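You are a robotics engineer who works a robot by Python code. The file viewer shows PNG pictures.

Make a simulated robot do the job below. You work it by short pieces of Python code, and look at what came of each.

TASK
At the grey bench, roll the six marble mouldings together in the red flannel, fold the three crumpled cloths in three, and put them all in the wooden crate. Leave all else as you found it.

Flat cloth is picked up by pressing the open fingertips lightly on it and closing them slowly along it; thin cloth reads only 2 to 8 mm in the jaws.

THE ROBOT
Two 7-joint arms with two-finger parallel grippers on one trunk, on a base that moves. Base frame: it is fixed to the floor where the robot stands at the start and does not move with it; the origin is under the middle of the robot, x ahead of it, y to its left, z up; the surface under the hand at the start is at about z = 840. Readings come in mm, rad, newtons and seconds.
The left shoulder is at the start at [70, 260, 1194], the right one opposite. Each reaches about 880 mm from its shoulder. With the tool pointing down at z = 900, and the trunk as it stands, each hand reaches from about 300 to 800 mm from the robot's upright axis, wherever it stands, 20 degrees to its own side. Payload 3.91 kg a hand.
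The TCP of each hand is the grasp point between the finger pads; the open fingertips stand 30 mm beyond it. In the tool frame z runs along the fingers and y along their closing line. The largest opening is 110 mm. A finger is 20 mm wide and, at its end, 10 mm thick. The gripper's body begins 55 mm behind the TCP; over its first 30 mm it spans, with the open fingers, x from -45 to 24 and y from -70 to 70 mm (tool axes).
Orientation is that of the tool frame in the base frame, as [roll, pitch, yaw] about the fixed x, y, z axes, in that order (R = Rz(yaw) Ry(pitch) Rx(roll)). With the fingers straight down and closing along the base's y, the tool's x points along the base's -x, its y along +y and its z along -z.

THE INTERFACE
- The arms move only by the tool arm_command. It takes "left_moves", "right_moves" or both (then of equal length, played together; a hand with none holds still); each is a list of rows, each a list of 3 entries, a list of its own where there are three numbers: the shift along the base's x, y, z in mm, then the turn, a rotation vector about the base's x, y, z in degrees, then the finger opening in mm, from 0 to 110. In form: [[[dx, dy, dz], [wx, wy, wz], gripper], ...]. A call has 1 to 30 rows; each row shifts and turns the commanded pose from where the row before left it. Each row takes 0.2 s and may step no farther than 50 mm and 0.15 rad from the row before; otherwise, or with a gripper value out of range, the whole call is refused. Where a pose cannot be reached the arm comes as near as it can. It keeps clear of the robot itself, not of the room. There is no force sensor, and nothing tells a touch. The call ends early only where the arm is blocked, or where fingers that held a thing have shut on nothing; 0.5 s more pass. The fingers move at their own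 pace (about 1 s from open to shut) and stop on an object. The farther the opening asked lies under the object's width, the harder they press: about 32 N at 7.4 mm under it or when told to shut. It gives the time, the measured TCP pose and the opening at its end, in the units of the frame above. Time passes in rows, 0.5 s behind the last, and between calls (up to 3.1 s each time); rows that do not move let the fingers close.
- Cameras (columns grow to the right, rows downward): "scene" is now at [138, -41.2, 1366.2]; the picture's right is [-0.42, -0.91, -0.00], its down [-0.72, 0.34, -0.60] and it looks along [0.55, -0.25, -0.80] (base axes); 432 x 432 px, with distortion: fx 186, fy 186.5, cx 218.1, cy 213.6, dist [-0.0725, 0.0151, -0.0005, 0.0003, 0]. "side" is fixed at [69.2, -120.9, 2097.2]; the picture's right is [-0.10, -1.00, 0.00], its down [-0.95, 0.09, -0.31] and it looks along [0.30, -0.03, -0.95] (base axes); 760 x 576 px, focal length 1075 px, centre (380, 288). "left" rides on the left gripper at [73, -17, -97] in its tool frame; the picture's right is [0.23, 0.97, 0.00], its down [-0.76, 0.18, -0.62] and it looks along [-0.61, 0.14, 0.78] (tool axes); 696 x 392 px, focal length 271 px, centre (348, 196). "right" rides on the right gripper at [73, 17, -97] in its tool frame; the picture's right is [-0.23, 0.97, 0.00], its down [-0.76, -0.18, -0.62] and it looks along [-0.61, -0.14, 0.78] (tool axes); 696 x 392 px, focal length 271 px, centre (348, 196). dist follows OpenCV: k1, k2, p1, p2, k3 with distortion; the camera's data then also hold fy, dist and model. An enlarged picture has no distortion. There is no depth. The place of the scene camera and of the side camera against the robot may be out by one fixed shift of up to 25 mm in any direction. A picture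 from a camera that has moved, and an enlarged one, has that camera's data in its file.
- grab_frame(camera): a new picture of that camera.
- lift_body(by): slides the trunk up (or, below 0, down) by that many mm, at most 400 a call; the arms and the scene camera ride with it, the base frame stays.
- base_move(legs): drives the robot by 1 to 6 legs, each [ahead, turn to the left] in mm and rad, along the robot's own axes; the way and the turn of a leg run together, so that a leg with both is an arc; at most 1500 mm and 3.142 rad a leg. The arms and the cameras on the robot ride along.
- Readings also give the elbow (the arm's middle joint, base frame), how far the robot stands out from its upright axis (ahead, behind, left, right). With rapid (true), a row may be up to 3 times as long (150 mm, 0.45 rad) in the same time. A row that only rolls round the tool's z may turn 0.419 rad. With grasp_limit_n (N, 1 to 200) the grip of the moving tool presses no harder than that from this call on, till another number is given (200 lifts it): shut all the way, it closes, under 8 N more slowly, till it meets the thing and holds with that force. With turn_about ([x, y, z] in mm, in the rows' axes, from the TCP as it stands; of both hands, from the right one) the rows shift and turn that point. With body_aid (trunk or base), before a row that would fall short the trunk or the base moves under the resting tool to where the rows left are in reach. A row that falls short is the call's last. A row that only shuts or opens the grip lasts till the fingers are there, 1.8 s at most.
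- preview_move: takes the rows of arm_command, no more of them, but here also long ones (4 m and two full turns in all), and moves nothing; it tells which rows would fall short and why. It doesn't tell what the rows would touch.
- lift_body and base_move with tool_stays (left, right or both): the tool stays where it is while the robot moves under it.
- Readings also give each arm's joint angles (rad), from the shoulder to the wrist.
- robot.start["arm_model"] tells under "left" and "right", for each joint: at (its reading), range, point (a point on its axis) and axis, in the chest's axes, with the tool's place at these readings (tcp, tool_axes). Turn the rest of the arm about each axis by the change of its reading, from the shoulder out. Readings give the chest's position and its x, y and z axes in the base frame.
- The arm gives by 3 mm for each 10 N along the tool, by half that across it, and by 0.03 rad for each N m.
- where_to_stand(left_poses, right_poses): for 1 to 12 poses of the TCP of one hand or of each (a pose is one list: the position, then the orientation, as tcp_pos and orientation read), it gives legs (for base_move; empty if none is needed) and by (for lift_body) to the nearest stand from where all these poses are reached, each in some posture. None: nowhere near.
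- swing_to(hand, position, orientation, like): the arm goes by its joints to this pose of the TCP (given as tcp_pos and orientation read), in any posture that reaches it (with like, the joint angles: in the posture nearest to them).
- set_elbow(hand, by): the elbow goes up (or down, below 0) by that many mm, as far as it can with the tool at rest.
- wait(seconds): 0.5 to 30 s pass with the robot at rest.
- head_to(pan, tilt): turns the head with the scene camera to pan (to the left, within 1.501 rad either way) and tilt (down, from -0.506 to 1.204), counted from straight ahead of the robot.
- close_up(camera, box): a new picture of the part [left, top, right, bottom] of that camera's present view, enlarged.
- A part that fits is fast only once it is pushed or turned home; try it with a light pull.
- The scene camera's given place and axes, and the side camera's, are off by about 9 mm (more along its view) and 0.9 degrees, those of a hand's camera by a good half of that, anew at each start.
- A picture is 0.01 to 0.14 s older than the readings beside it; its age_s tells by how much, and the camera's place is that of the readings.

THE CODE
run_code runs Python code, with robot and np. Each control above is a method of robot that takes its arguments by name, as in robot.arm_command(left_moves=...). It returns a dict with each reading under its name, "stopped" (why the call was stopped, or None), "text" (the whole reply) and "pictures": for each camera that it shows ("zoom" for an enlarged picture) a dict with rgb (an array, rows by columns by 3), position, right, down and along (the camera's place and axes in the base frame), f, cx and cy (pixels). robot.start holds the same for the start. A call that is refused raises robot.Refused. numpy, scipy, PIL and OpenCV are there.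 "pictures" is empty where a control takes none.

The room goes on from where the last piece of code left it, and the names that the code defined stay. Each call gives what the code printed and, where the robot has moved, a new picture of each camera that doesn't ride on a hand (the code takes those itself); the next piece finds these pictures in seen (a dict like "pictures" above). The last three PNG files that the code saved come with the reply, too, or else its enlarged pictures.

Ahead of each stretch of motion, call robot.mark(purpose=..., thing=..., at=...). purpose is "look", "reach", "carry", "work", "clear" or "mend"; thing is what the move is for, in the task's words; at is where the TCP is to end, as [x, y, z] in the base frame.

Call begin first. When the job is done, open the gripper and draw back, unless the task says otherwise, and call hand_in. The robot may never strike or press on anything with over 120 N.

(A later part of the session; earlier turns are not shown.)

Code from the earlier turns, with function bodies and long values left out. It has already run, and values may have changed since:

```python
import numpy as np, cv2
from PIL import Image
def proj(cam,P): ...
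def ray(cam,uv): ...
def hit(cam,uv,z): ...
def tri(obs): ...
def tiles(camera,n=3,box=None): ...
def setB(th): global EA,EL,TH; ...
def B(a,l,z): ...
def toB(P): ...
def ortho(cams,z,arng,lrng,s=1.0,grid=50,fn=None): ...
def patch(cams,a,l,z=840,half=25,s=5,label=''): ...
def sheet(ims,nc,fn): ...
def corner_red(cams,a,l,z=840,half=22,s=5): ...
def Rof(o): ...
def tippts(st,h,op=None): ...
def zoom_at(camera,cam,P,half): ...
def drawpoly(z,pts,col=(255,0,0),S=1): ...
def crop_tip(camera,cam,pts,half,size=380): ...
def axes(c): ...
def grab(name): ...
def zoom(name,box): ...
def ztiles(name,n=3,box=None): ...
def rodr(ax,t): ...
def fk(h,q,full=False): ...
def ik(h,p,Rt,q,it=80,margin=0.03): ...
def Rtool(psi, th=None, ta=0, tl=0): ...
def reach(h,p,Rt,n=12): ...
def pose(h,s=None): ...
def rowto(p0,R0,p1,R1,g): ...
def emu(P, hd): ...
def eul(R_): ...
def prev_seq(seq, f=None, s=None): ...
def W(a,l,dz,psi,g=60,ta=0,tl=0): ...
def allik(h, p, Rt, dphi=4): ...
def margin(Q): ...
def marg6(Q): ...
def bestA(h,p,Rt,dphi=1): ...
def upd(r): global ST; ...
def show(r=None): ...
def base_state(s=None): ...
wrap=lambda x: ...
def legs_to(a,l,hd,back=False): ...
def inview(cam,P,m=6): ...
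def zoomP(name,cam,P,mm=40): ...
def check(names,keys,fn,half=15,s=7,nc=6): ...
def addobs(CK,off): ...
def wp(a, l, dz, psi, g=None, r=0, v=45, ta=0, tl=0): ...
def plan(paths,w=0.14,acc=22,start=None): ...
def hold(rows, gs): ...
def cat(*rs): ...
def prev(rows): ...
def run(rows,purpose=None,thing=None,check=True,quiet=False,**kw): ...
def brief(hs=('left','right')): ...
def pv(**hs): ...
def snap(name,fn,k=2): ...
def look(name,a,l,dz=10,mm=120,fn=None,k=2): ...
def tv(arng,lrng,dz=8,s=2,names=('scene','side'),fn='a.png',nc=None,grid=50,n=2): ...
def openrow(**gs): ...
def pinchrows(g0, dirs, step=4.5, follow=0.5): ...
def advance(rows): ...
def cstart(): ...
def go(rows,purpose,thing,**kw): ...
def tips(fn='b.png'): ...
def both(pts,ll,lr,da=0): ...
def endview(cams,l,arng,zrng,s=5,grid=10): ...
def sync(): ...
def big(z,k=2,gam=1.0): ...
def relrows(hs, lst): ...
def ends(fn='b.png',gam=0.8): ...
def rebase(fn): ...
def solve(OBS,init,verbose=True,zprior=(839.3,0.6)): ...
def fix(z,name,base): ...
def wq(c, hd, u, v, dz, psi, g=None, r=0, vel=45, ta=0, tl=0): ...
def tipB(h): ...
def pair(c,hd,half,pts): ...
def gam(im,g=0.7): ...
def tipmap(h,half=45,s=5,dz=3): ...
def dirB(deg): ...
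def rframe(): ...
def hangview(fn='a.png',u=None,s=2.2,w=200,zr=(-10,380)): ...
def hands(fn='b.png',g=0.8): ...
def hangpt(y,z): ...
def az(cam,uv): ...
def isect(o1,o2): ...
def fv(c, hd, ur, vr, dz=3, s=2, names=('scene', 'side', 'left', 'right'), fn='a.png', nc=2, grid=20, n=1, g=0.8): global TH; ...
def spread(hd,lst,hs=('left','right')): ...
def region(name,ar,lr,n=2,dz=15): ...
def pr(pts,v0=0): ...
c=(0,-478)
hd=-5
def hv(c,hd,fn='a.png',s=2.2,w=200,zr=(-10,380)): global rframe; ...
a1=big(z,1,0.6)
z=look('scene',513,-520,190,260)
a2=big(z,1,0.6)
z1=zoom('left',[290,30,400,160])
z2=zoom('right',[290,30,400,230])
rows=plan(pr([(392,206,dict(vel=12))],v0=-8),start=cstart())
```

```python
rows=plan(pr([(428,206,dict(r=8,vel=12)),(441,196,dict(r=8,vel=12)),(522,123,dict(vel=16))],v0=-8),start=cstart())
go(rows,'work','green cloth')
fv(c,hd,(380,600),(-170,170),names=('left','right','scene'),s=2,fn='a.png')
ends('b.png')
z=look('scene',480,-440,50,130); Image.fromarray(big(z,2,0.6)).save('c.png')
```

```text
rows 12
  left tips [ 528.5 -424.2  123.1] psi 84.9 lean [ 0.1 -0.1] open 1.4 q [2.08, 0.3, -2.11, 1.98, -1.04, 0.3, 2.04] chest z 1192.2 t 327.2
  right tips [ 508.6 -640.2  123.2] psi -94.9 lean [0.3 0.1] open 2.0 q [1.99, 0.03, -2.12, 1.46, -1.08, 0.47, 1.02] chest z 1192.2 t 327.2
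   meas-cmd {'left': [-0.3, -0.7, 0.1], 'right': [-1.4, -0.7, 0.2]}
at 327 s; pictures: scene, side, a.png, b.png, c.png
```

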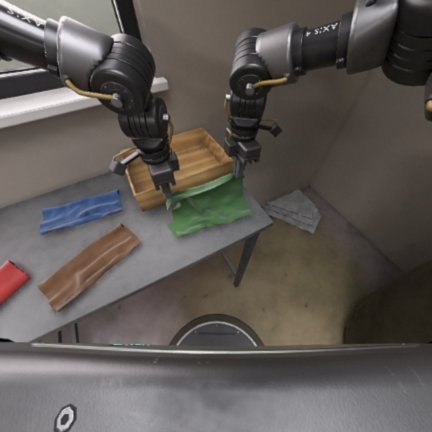

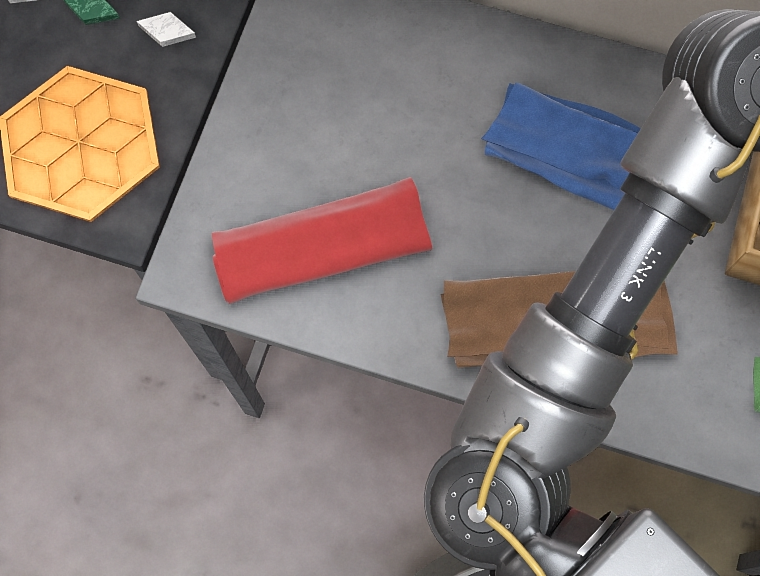

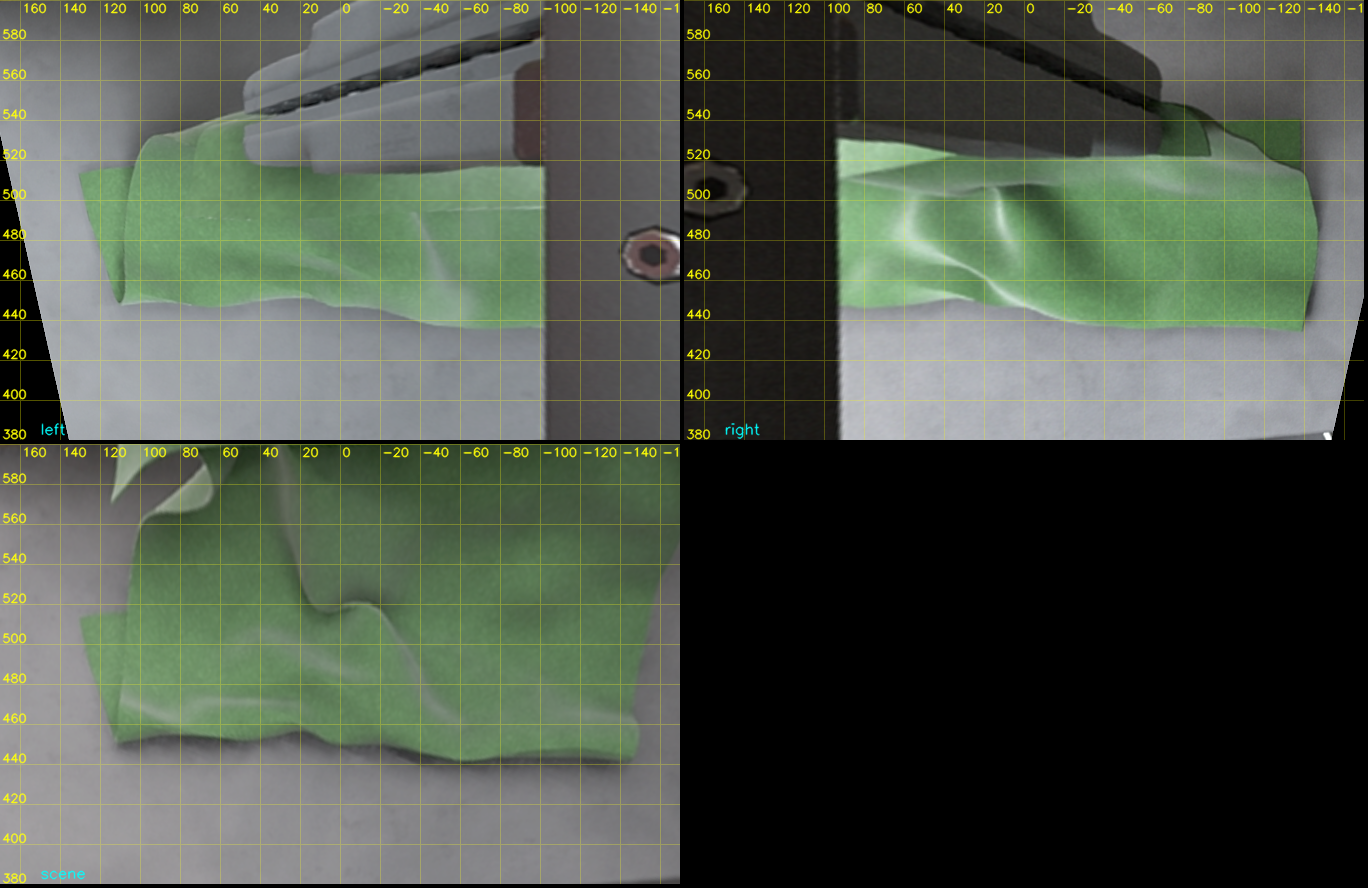

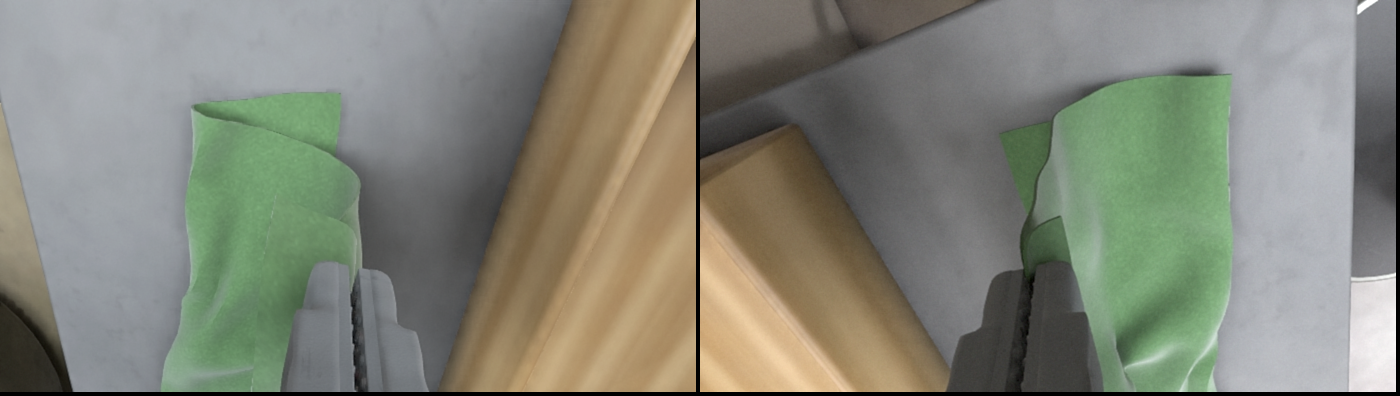

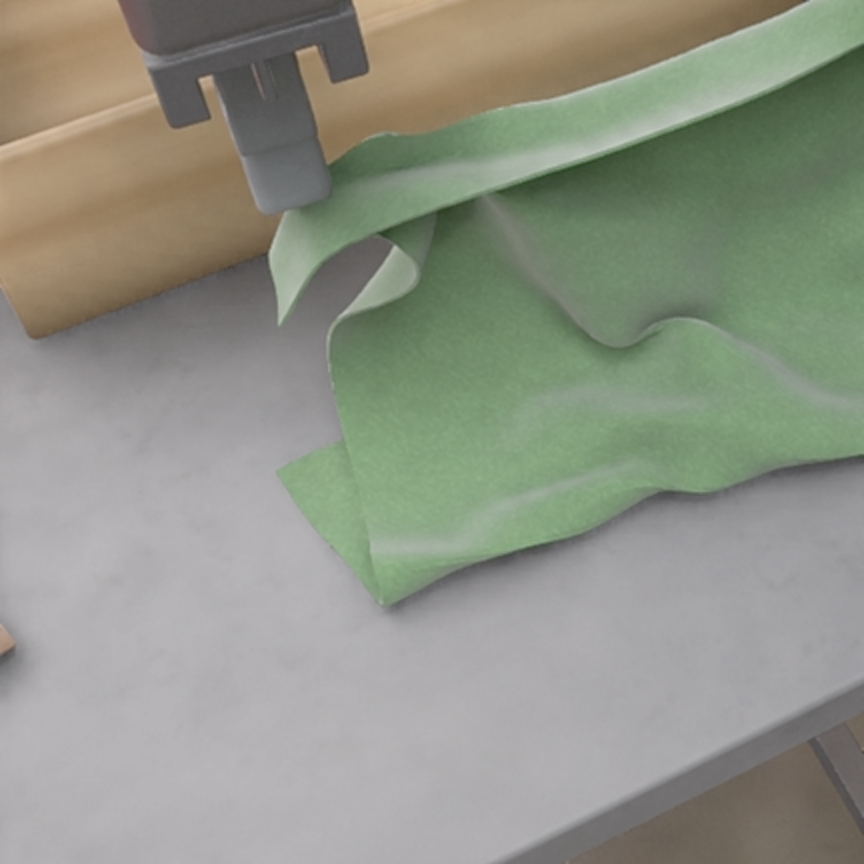

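```python
paths={'left':[wq(c,hd,505,100.5,100,90,r=15,vel=16),wq(c,hd,435,101,42,90,r=15,vel=16),wq(c,hd,408,102,16,90,vel=10)],
       'right':[wq(c,hd,505,-116.5,100,-90,r=15,vel=16),wq(c,hd,440,-115,48,-90,r=15,vel=16),wq(c,hd,416,-112,30,-90,vel=10)]}
go(paths,'mend','green cloth')
fv(c,hd,(350,570),(-170,170),names=('left','scene'),s=2,fn='a.png')
ends('b.png')
z=look('scene',430,-420,10,110); Image.fromarray(big(z,2,0.6)).save('c.png')
```

```text
rows 12
  left tips [ 414.9 -412.9   16.6] psi 84.9 lean [ 0.1 -0.1] open 1.4 q [1.86, 0.12, -2.13, 2.23, -0.98, -0.08, 2.41] chest z 1192.0 t 330.1
  right tips [ 404.4 -626.4   30.5] psi -94.9 lean [0.2 0.1] open 2.0 q [1.86, 0.17, -2.12, 1.92, -1.0, 0.11, 1.28] chest z 1192.0 t 330.1
   meas-cmd {'left': [-0.5, -0.9, 0.6], 'right': [-0.4, -0.6, 0.5]}
at 330 s; pictures: scene, side, a.png, b.png, c.png
```

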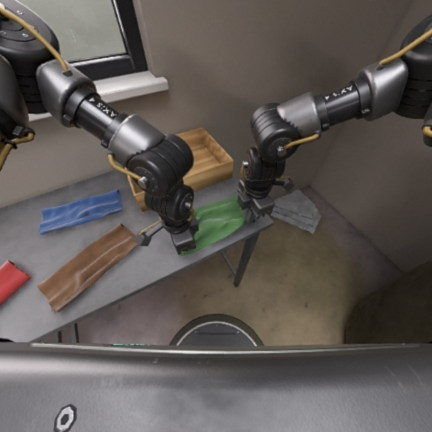

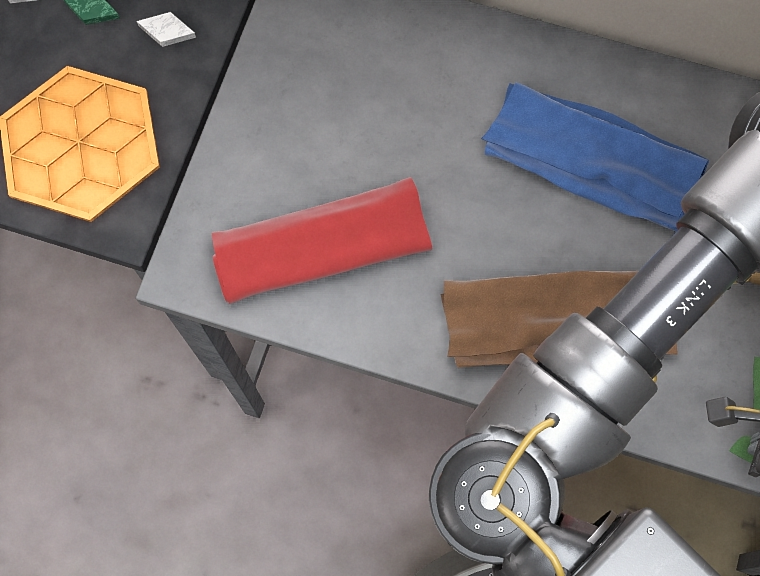

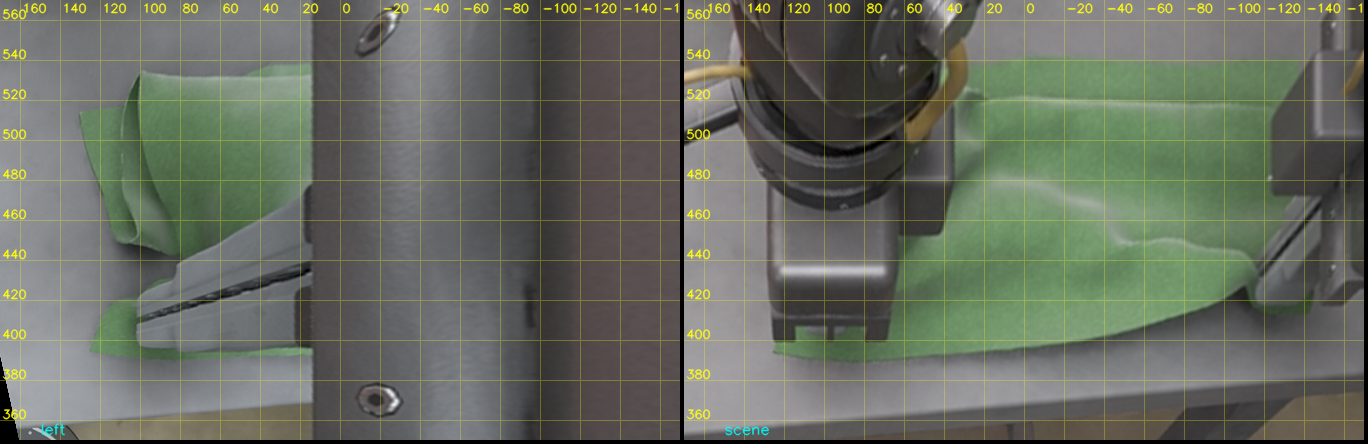

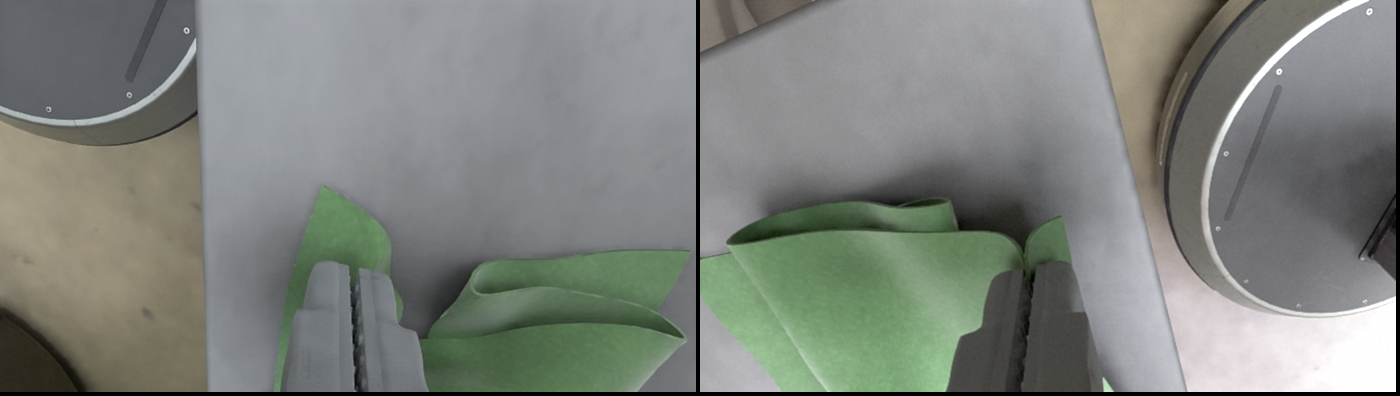

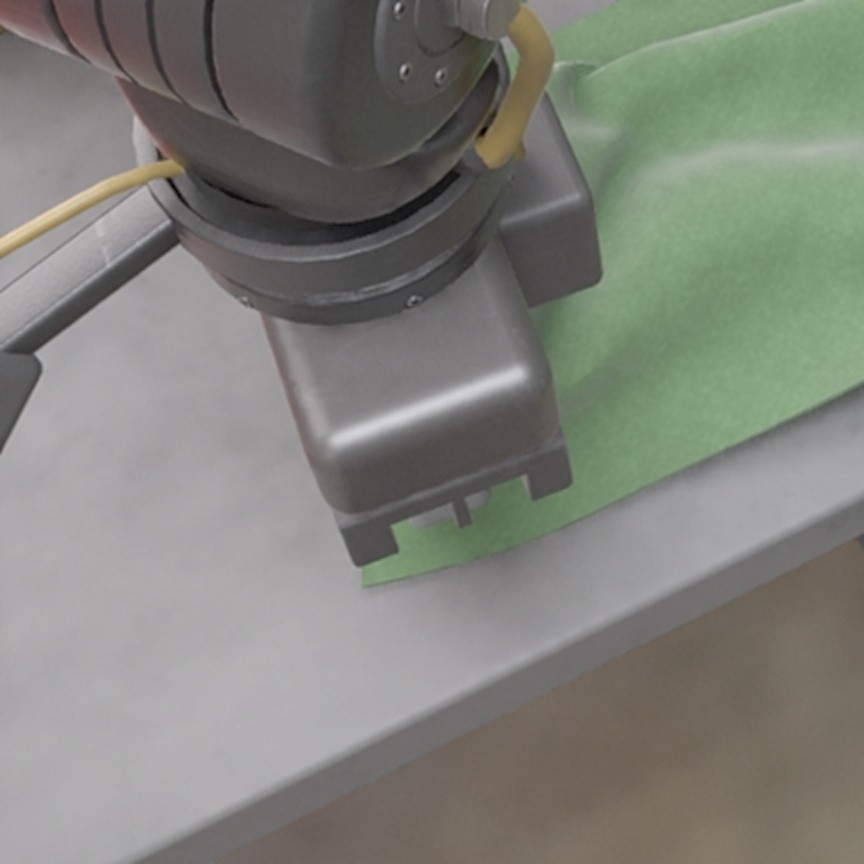

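```python
rows=plan({'left':[wq(c,hd,397,103,7,90,vel=6)]},start=cstart())
rows=cat(rows,spread(hd,[(-2,0,12),(-2,2,24),(0,6,34),(2,7,34)],hs=('left',)))
go(rows,'mend','green cloth')
tips('b.png')
Image.fromarray(tipmap('left',half=60,s=6)).save('c.png')
```

```text
rows 7
  left tips [ 402.1 -410.    22.3] psi 85.0 lean [ 0.2 -0.1] open 33.7 q [1.86, 0.1, -2.11, 2.27, -1.0, -0.08, 2.47] chest z 1192.0 t 331.9
   meas-cmd {'left': [-0.4, -0.1, 0.3]}
at 332 s; pictures: scene, side, b.png, c.png
```

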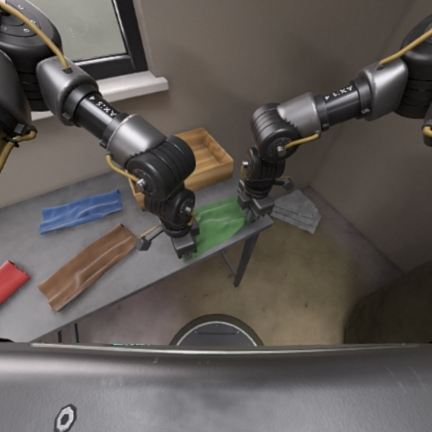

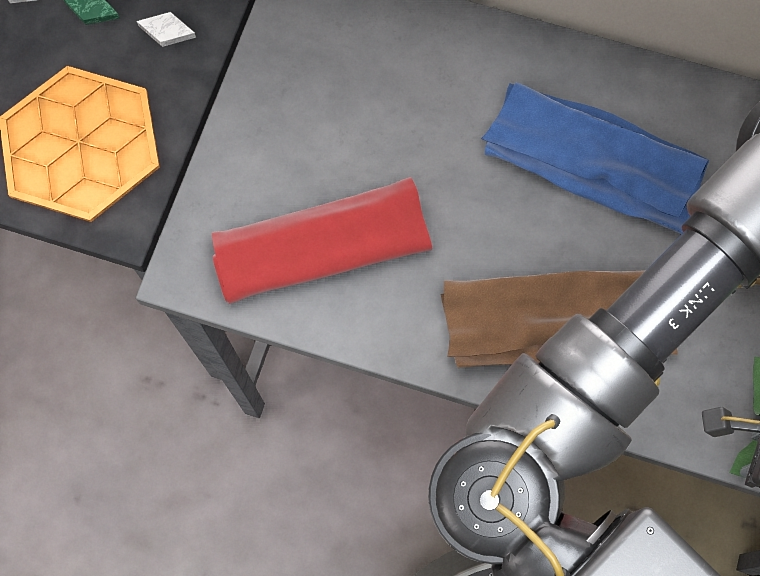

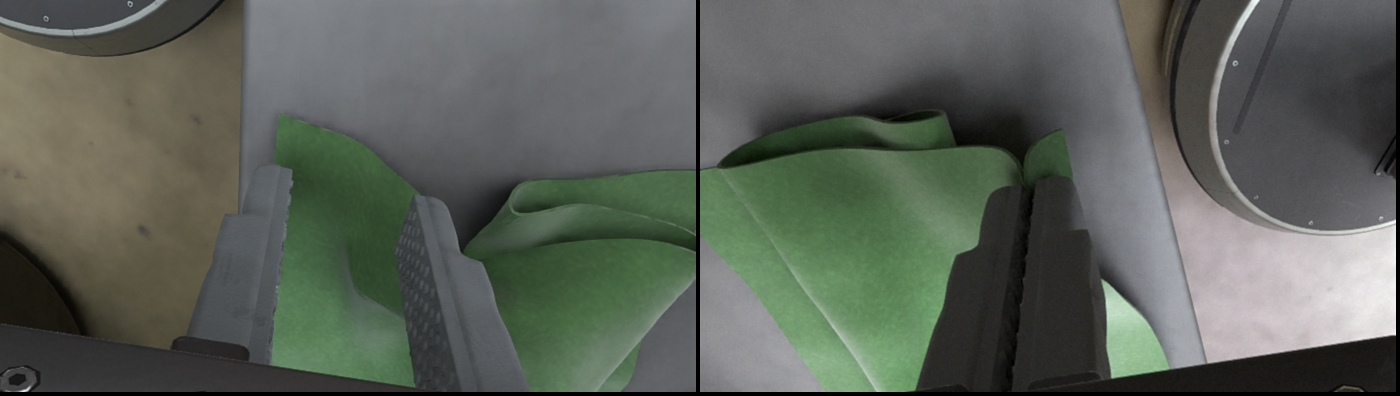

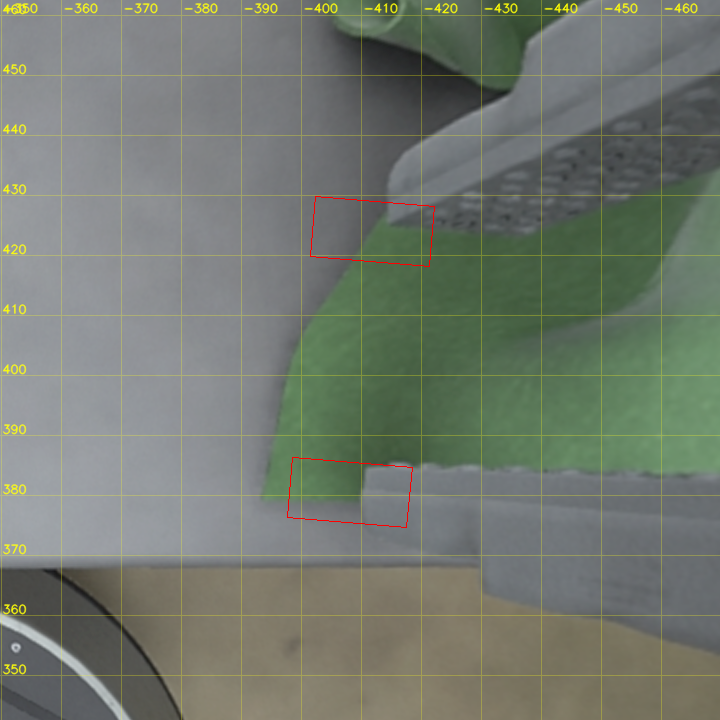

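```python
z1=zoom('left',[310,85,470,190]); Image.fromarray(big(z1,2,0.55)).save('b.png')
z=look('scene',430,-420,10,80); Image.fromarray(big(z,2,0.6)).save('c.png')
z=zoom('side',[700,330,760,500]); Image.fromarray(big(z,1.5,0.7)).save('a.png')
```

```text
at 332 s; pictures: b.png, c.png, a.png
```

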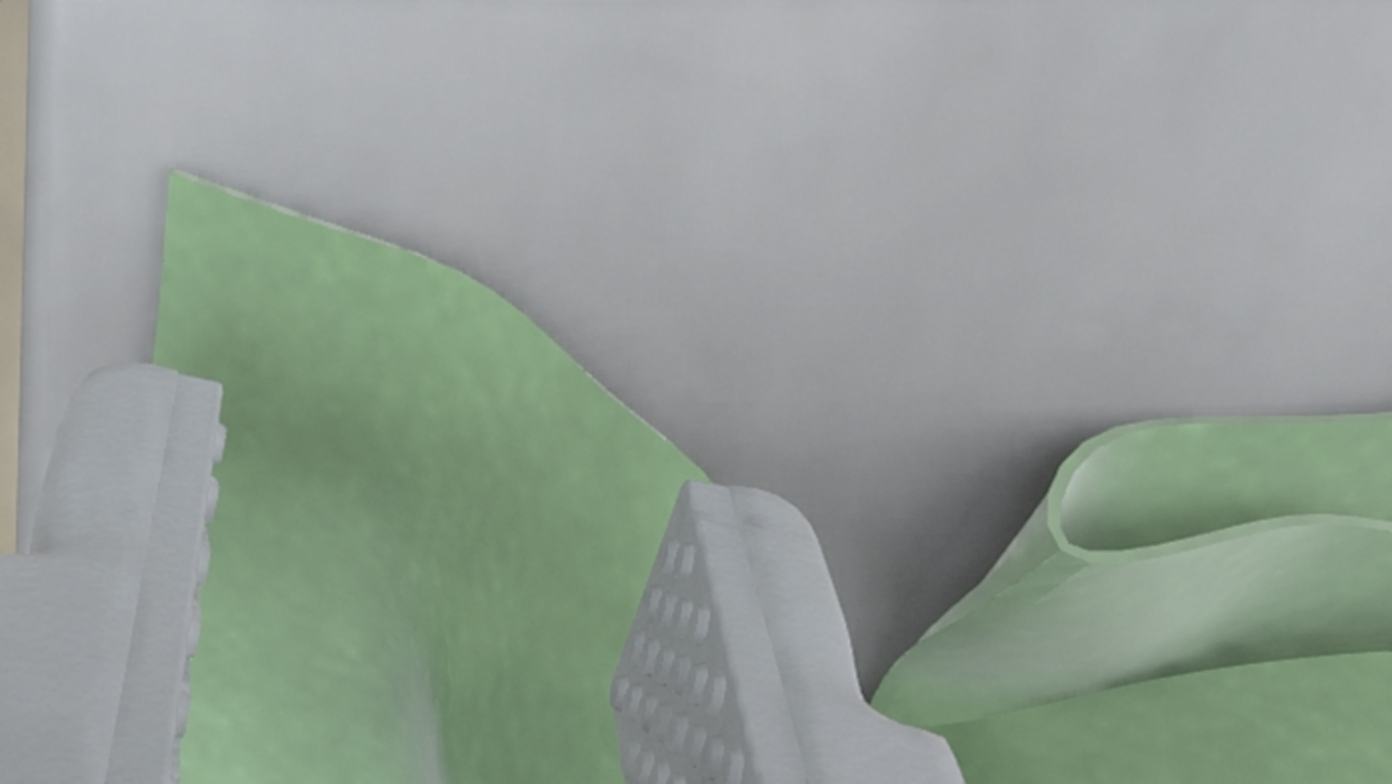

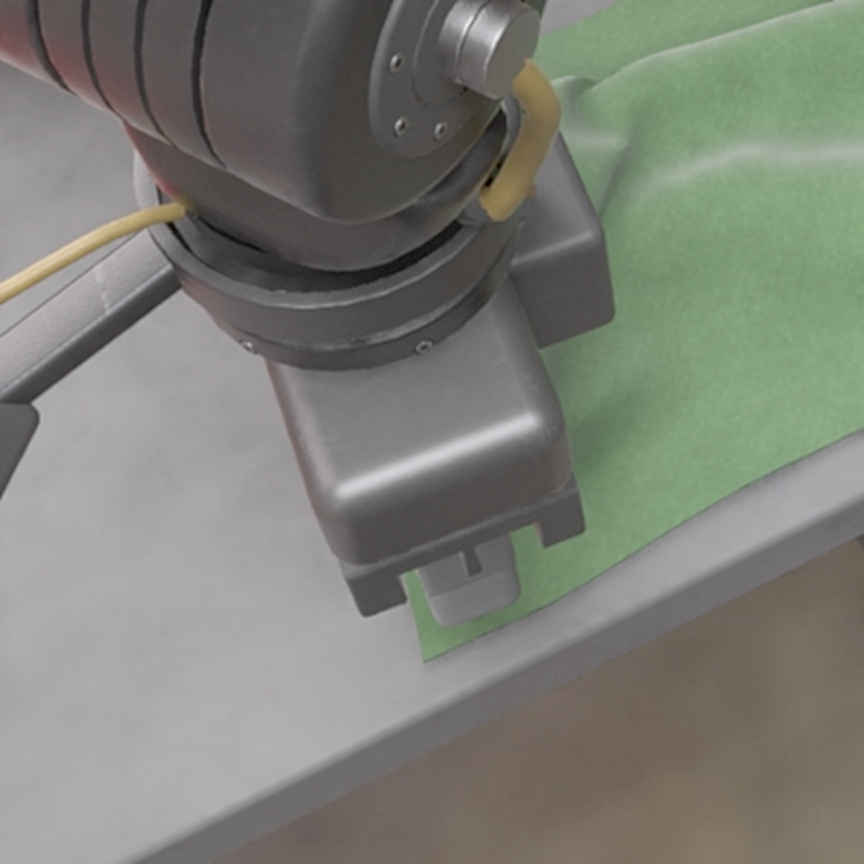

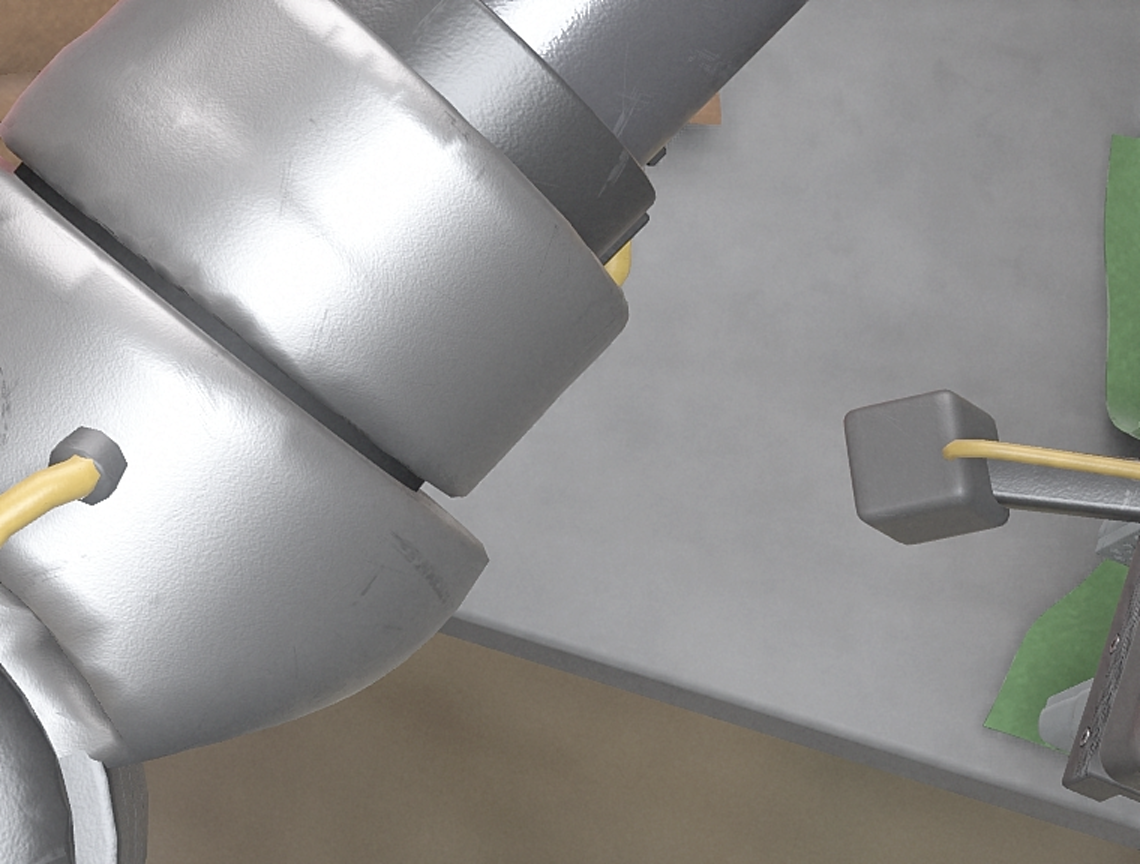

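```python
kk=dict(ta=0.3,tl=-0.1)
go({'left':[wp(403.5,-415.5,10,72,g=34,v=7,r=3,**kk),wp(403.5,-415.5,-1.3,72,g=34,v=4,**kk)]},'mend','green cloth')
tips('b.png')
Image.fromarray(tipmap('left',half=50,s=6)).save('c.png')
```

```text
rows 6
  left tips [ 403.1 -416.2    2.8] psi 72.0 lean [ 0.1 -0.1] open 33.7 q [1.82, 0.08, -2.15, 2.22, -0.98, -0.11, 2.21] chest z 1193.2 t 333.4
   meas-cmd {'left': [-0.2, -0.7, 4.1]}
at 333 s; pictures: scene, side, b.png, c.png
```

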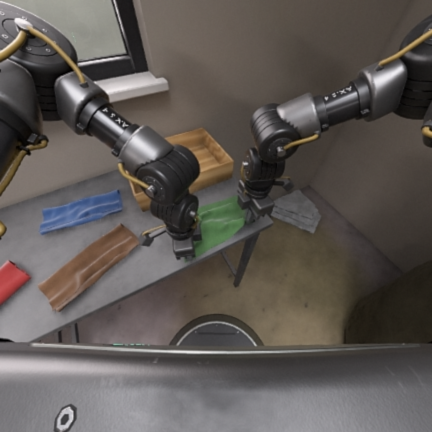

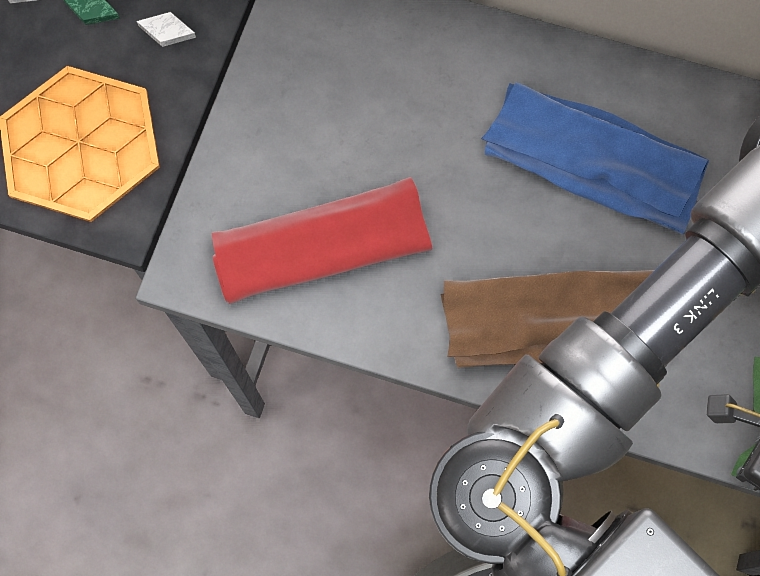

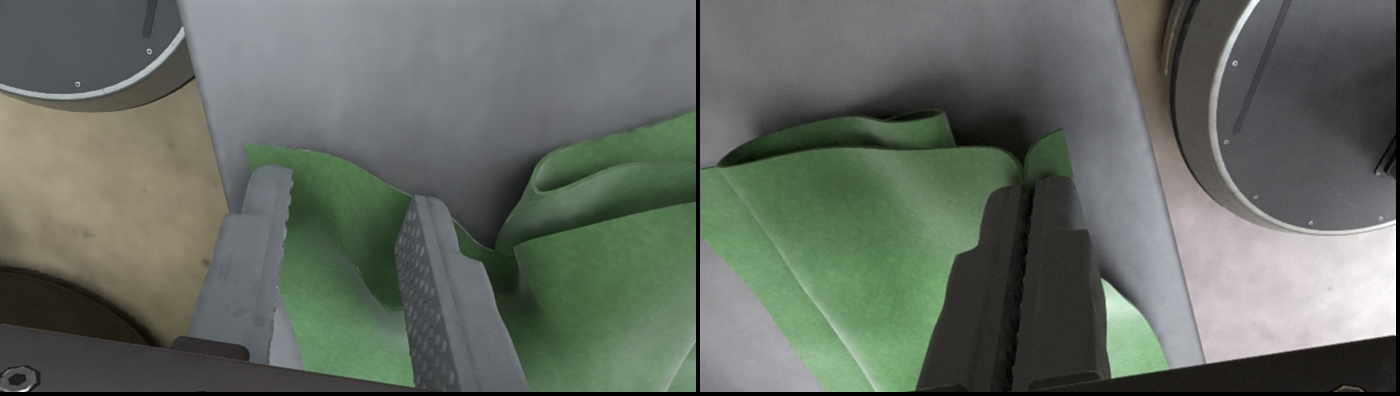

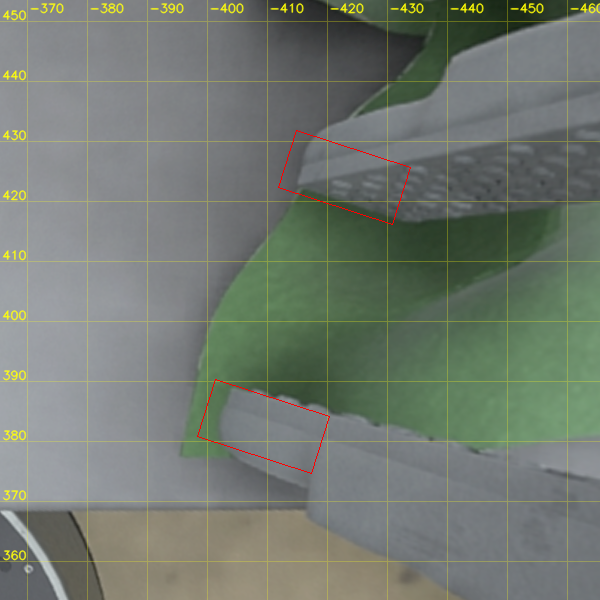

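```python
pr_=pinchrows(34,{'left':dirB(-18)}); print([r[2] for r in pr_['left']])
go({'left':pr_['left'][:4]},'mend','green cloth')
tips('a.png')
```

```text
[29.8, 25.5, 21.2, 17.0, 12.8, 8.5, 4.2, 0.0, 0.0]
rows 4
  left tips [ 409.3 -418.6    2.9] psi 71.9 lean [-0.1 -0.3] open 16.0 q [1.82, 0.09, -2.15, 2.2, -0.97, -0.1, 2.18] chest z 1192.9 t 334.7
   meas-cmd {'left': [-2.1, -0.3, 4.2]}
at 335 s; pictures: scene, side, a.png
```

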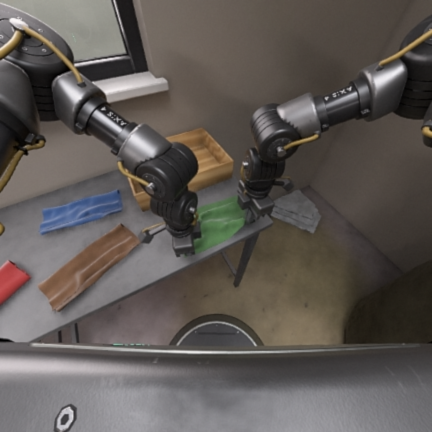

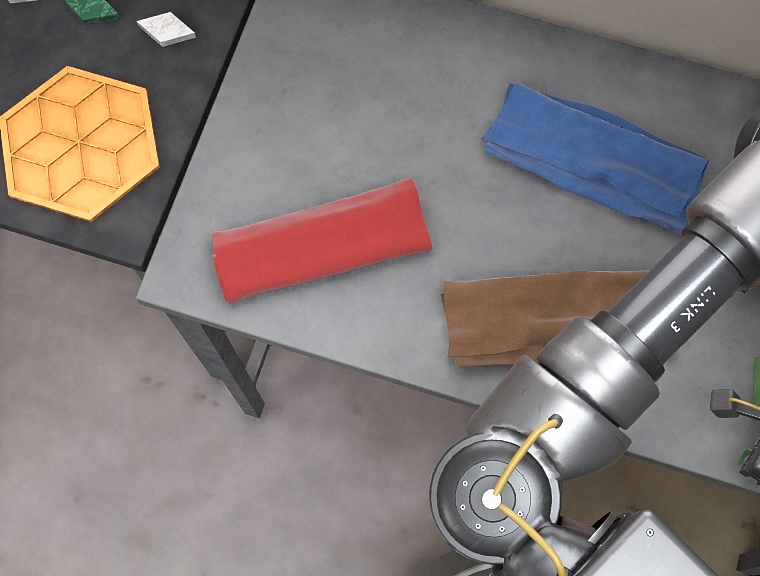

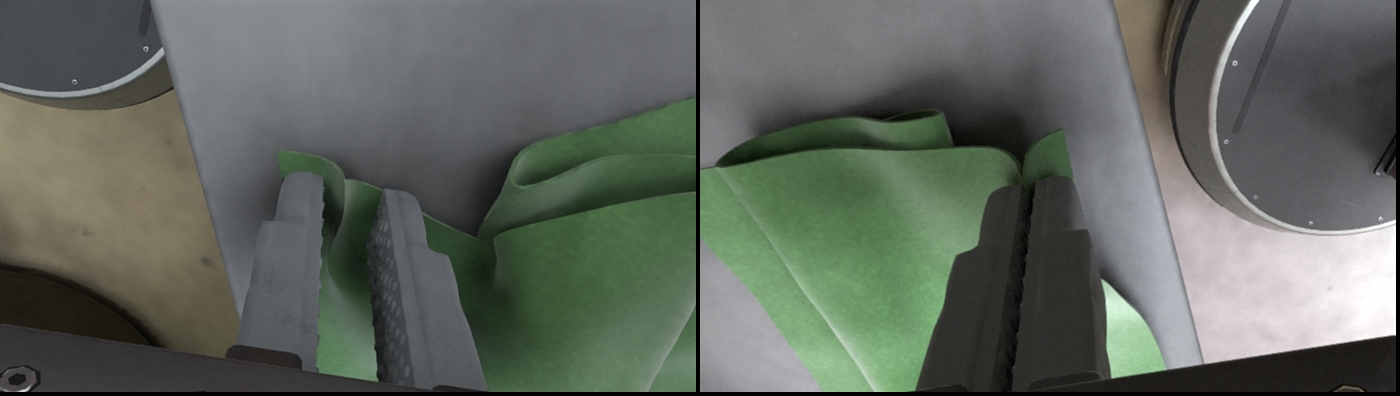

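```python
go({'left':pr_['left'][4:]},'mend','green cloth')
tips('a.png')
```

```text
rows 5
  left tips [ 416.  -420.5    2.9] psi 71.9 lean [ 0.3 -0.2] open 2.4 q [1.82, 0.1, -2.15, 2.18, -0.98, -0.09, 2.16] chest z 1192.9 t 335.8
   meas-cmd {'left': [-1.7, -0.3, 4.2]}
at 336 s; pictures: scene, side, a.png
```

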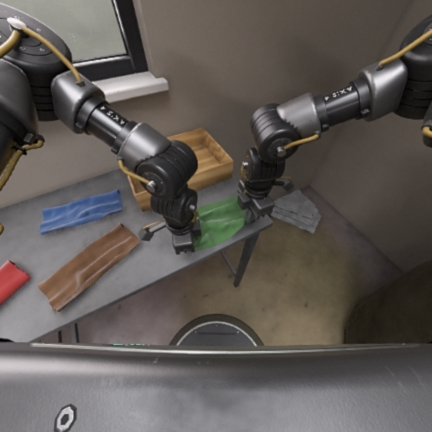

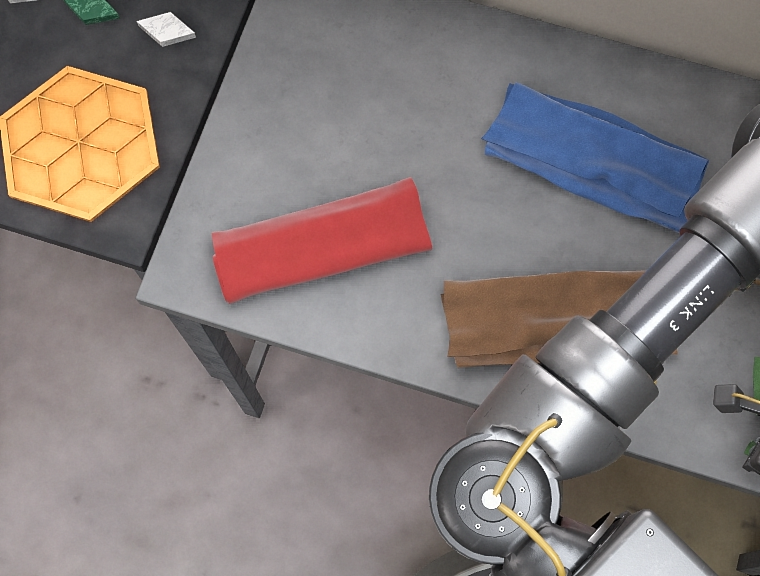

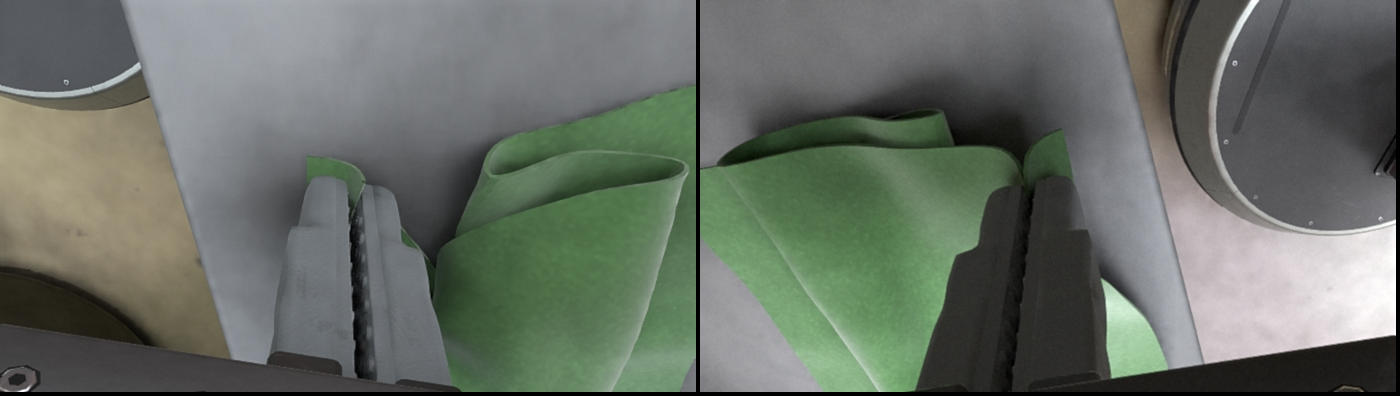

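```python
paths={'left':[wq(c,hd,420,102,70,86,r=30,vel=16),wq(c,hd,480,112,220,90,r=60,vel=28),wq(c,hd,535,114,335,90,vel=26)],
       'right':[wq(c,hd,422,-113,74,-90,r=30,vel=16),wq(c,hd,480,-114,220,-90,r=60,vel=28),wq(c,hd,535,-114,335,-90,vel=26)]}
rows=plan(paths,start=cstart()); print(len(rows['left']))
go(rows,'mend','green cloth')
hv(c,hd); tips('c.png')
```

```text
16
rows 16
  left tips [ 543.  -411.7  335.7] psi 85.0 lean [ 0.1 -0.1] open 2.4 q [2.48, 0.3, -2.07, 1.75, -1.25, 0.81, 1.77] chest z 1193.0 t 339.5
  right tips [ 522.8 -638.9  335. ] psi -94.9 lean [0.2 0.1] open 2.0 q [2.35, -0.13, -2.26, 1.09, -1.27, 1.03, 0.69] chest z 1193.0 t 339.5
   meas-cmd {'left': [0.0, -0.6, 0.7], 'right': [-0.3, -0.8, -0.0]}
at 342 s; pictures: scene, side, a.png, c.png
```

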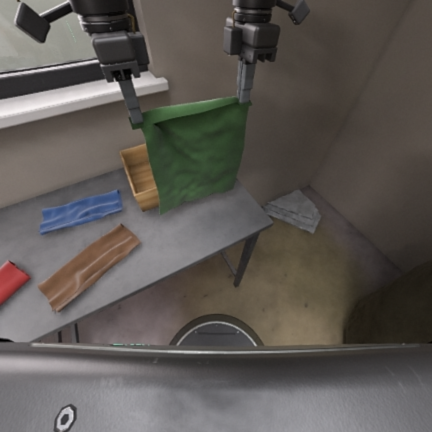

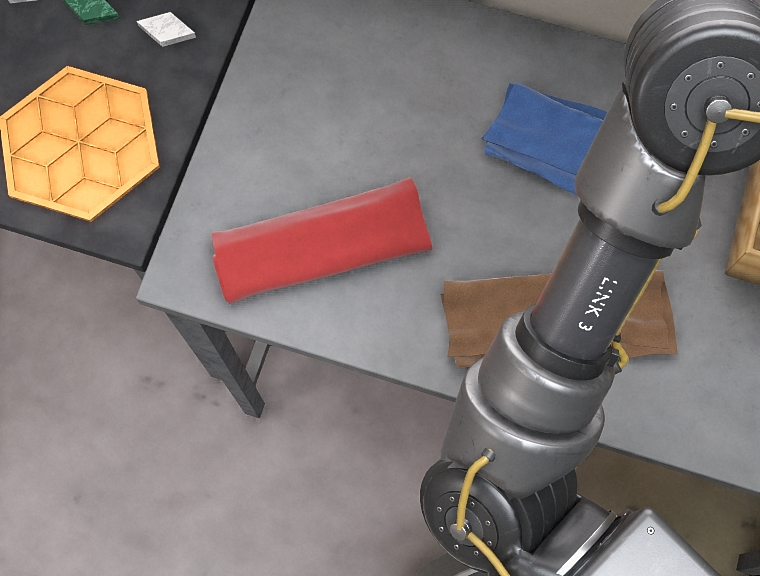

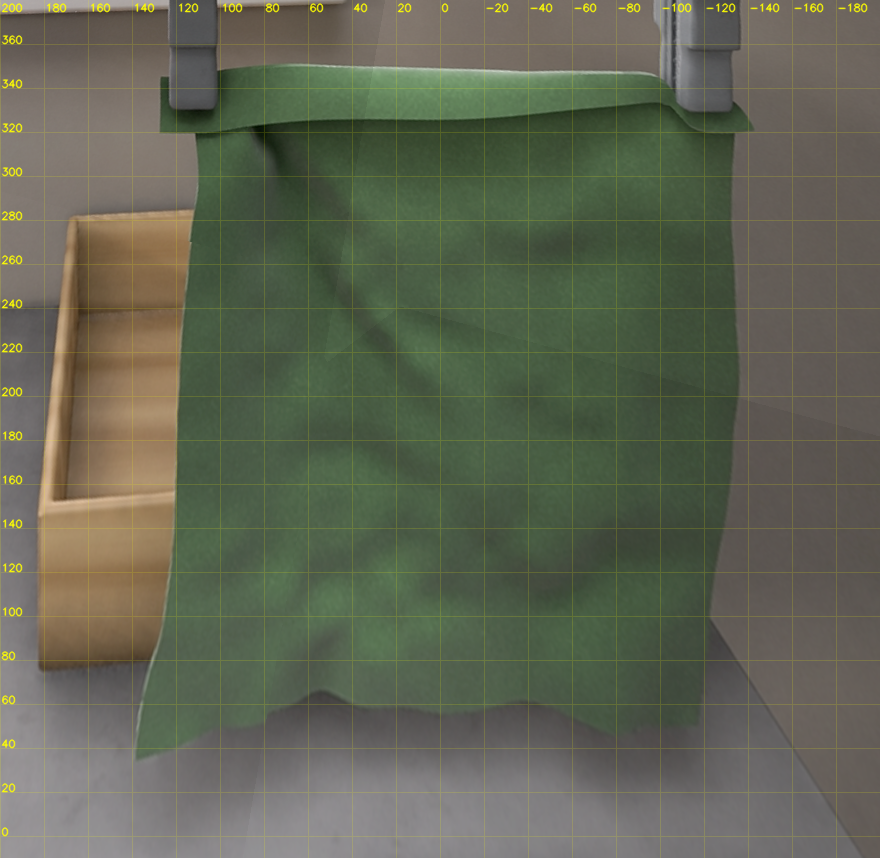

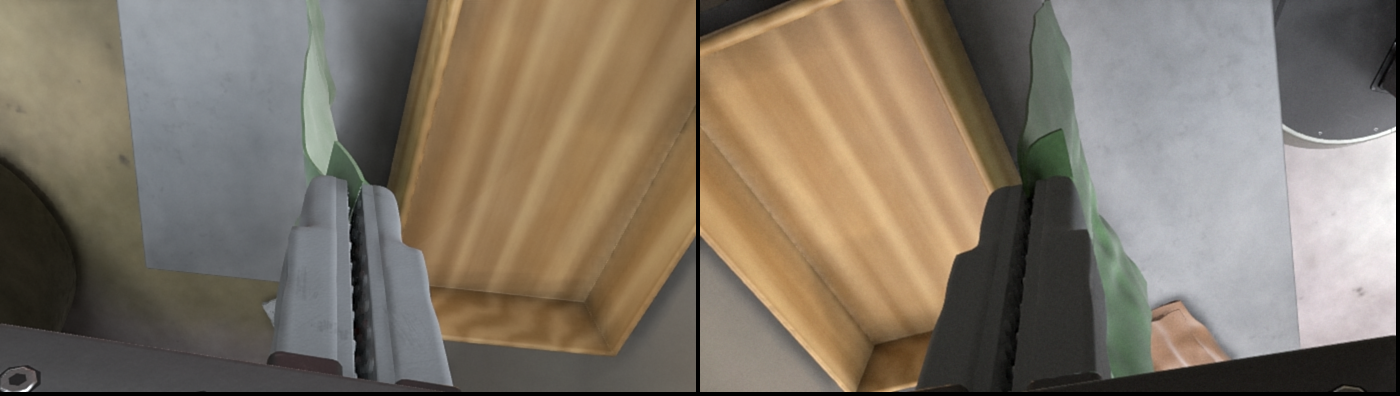

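```python
HALF=113
rows=plan(pr([(566,312,dict(r=10,vel=16)),(552,290,dict(r=10,vel=13)),(500,264,dict(r=25,vel=17)),(448,212,dict(vel=17))]),start=cstart())
go(rows,'work','green cloth')
fv(c,hd,(400,620),(-170,170),names=('left','right','scene'),s=2,fn='a.png')
```

```text
rows 13
  left tips [ 455.8 -404.4  212.2] psi 85.0 lean [ 0.1 -0.2] open 2.4 q [2.29, 0.32, -1.94, 2.2, -1.06, 0.47, 2.29] chest z 1192.9 t 345.2
  right tips [ 435.6 -629.9  212.6] psi -94.9 lean [0.3 0.1] open 2.0 q [2.18, 0.18, -1.96, 1.78, -1.18, 0.52, 1.18] chest z 1192.9 t 345.2
   meas-cmd {'left': [-0.4, 0.2, 0.2], 'right': [-1.0, -0.4, 0.6]}
at 346 s; pictures: scene, side, a.png
```

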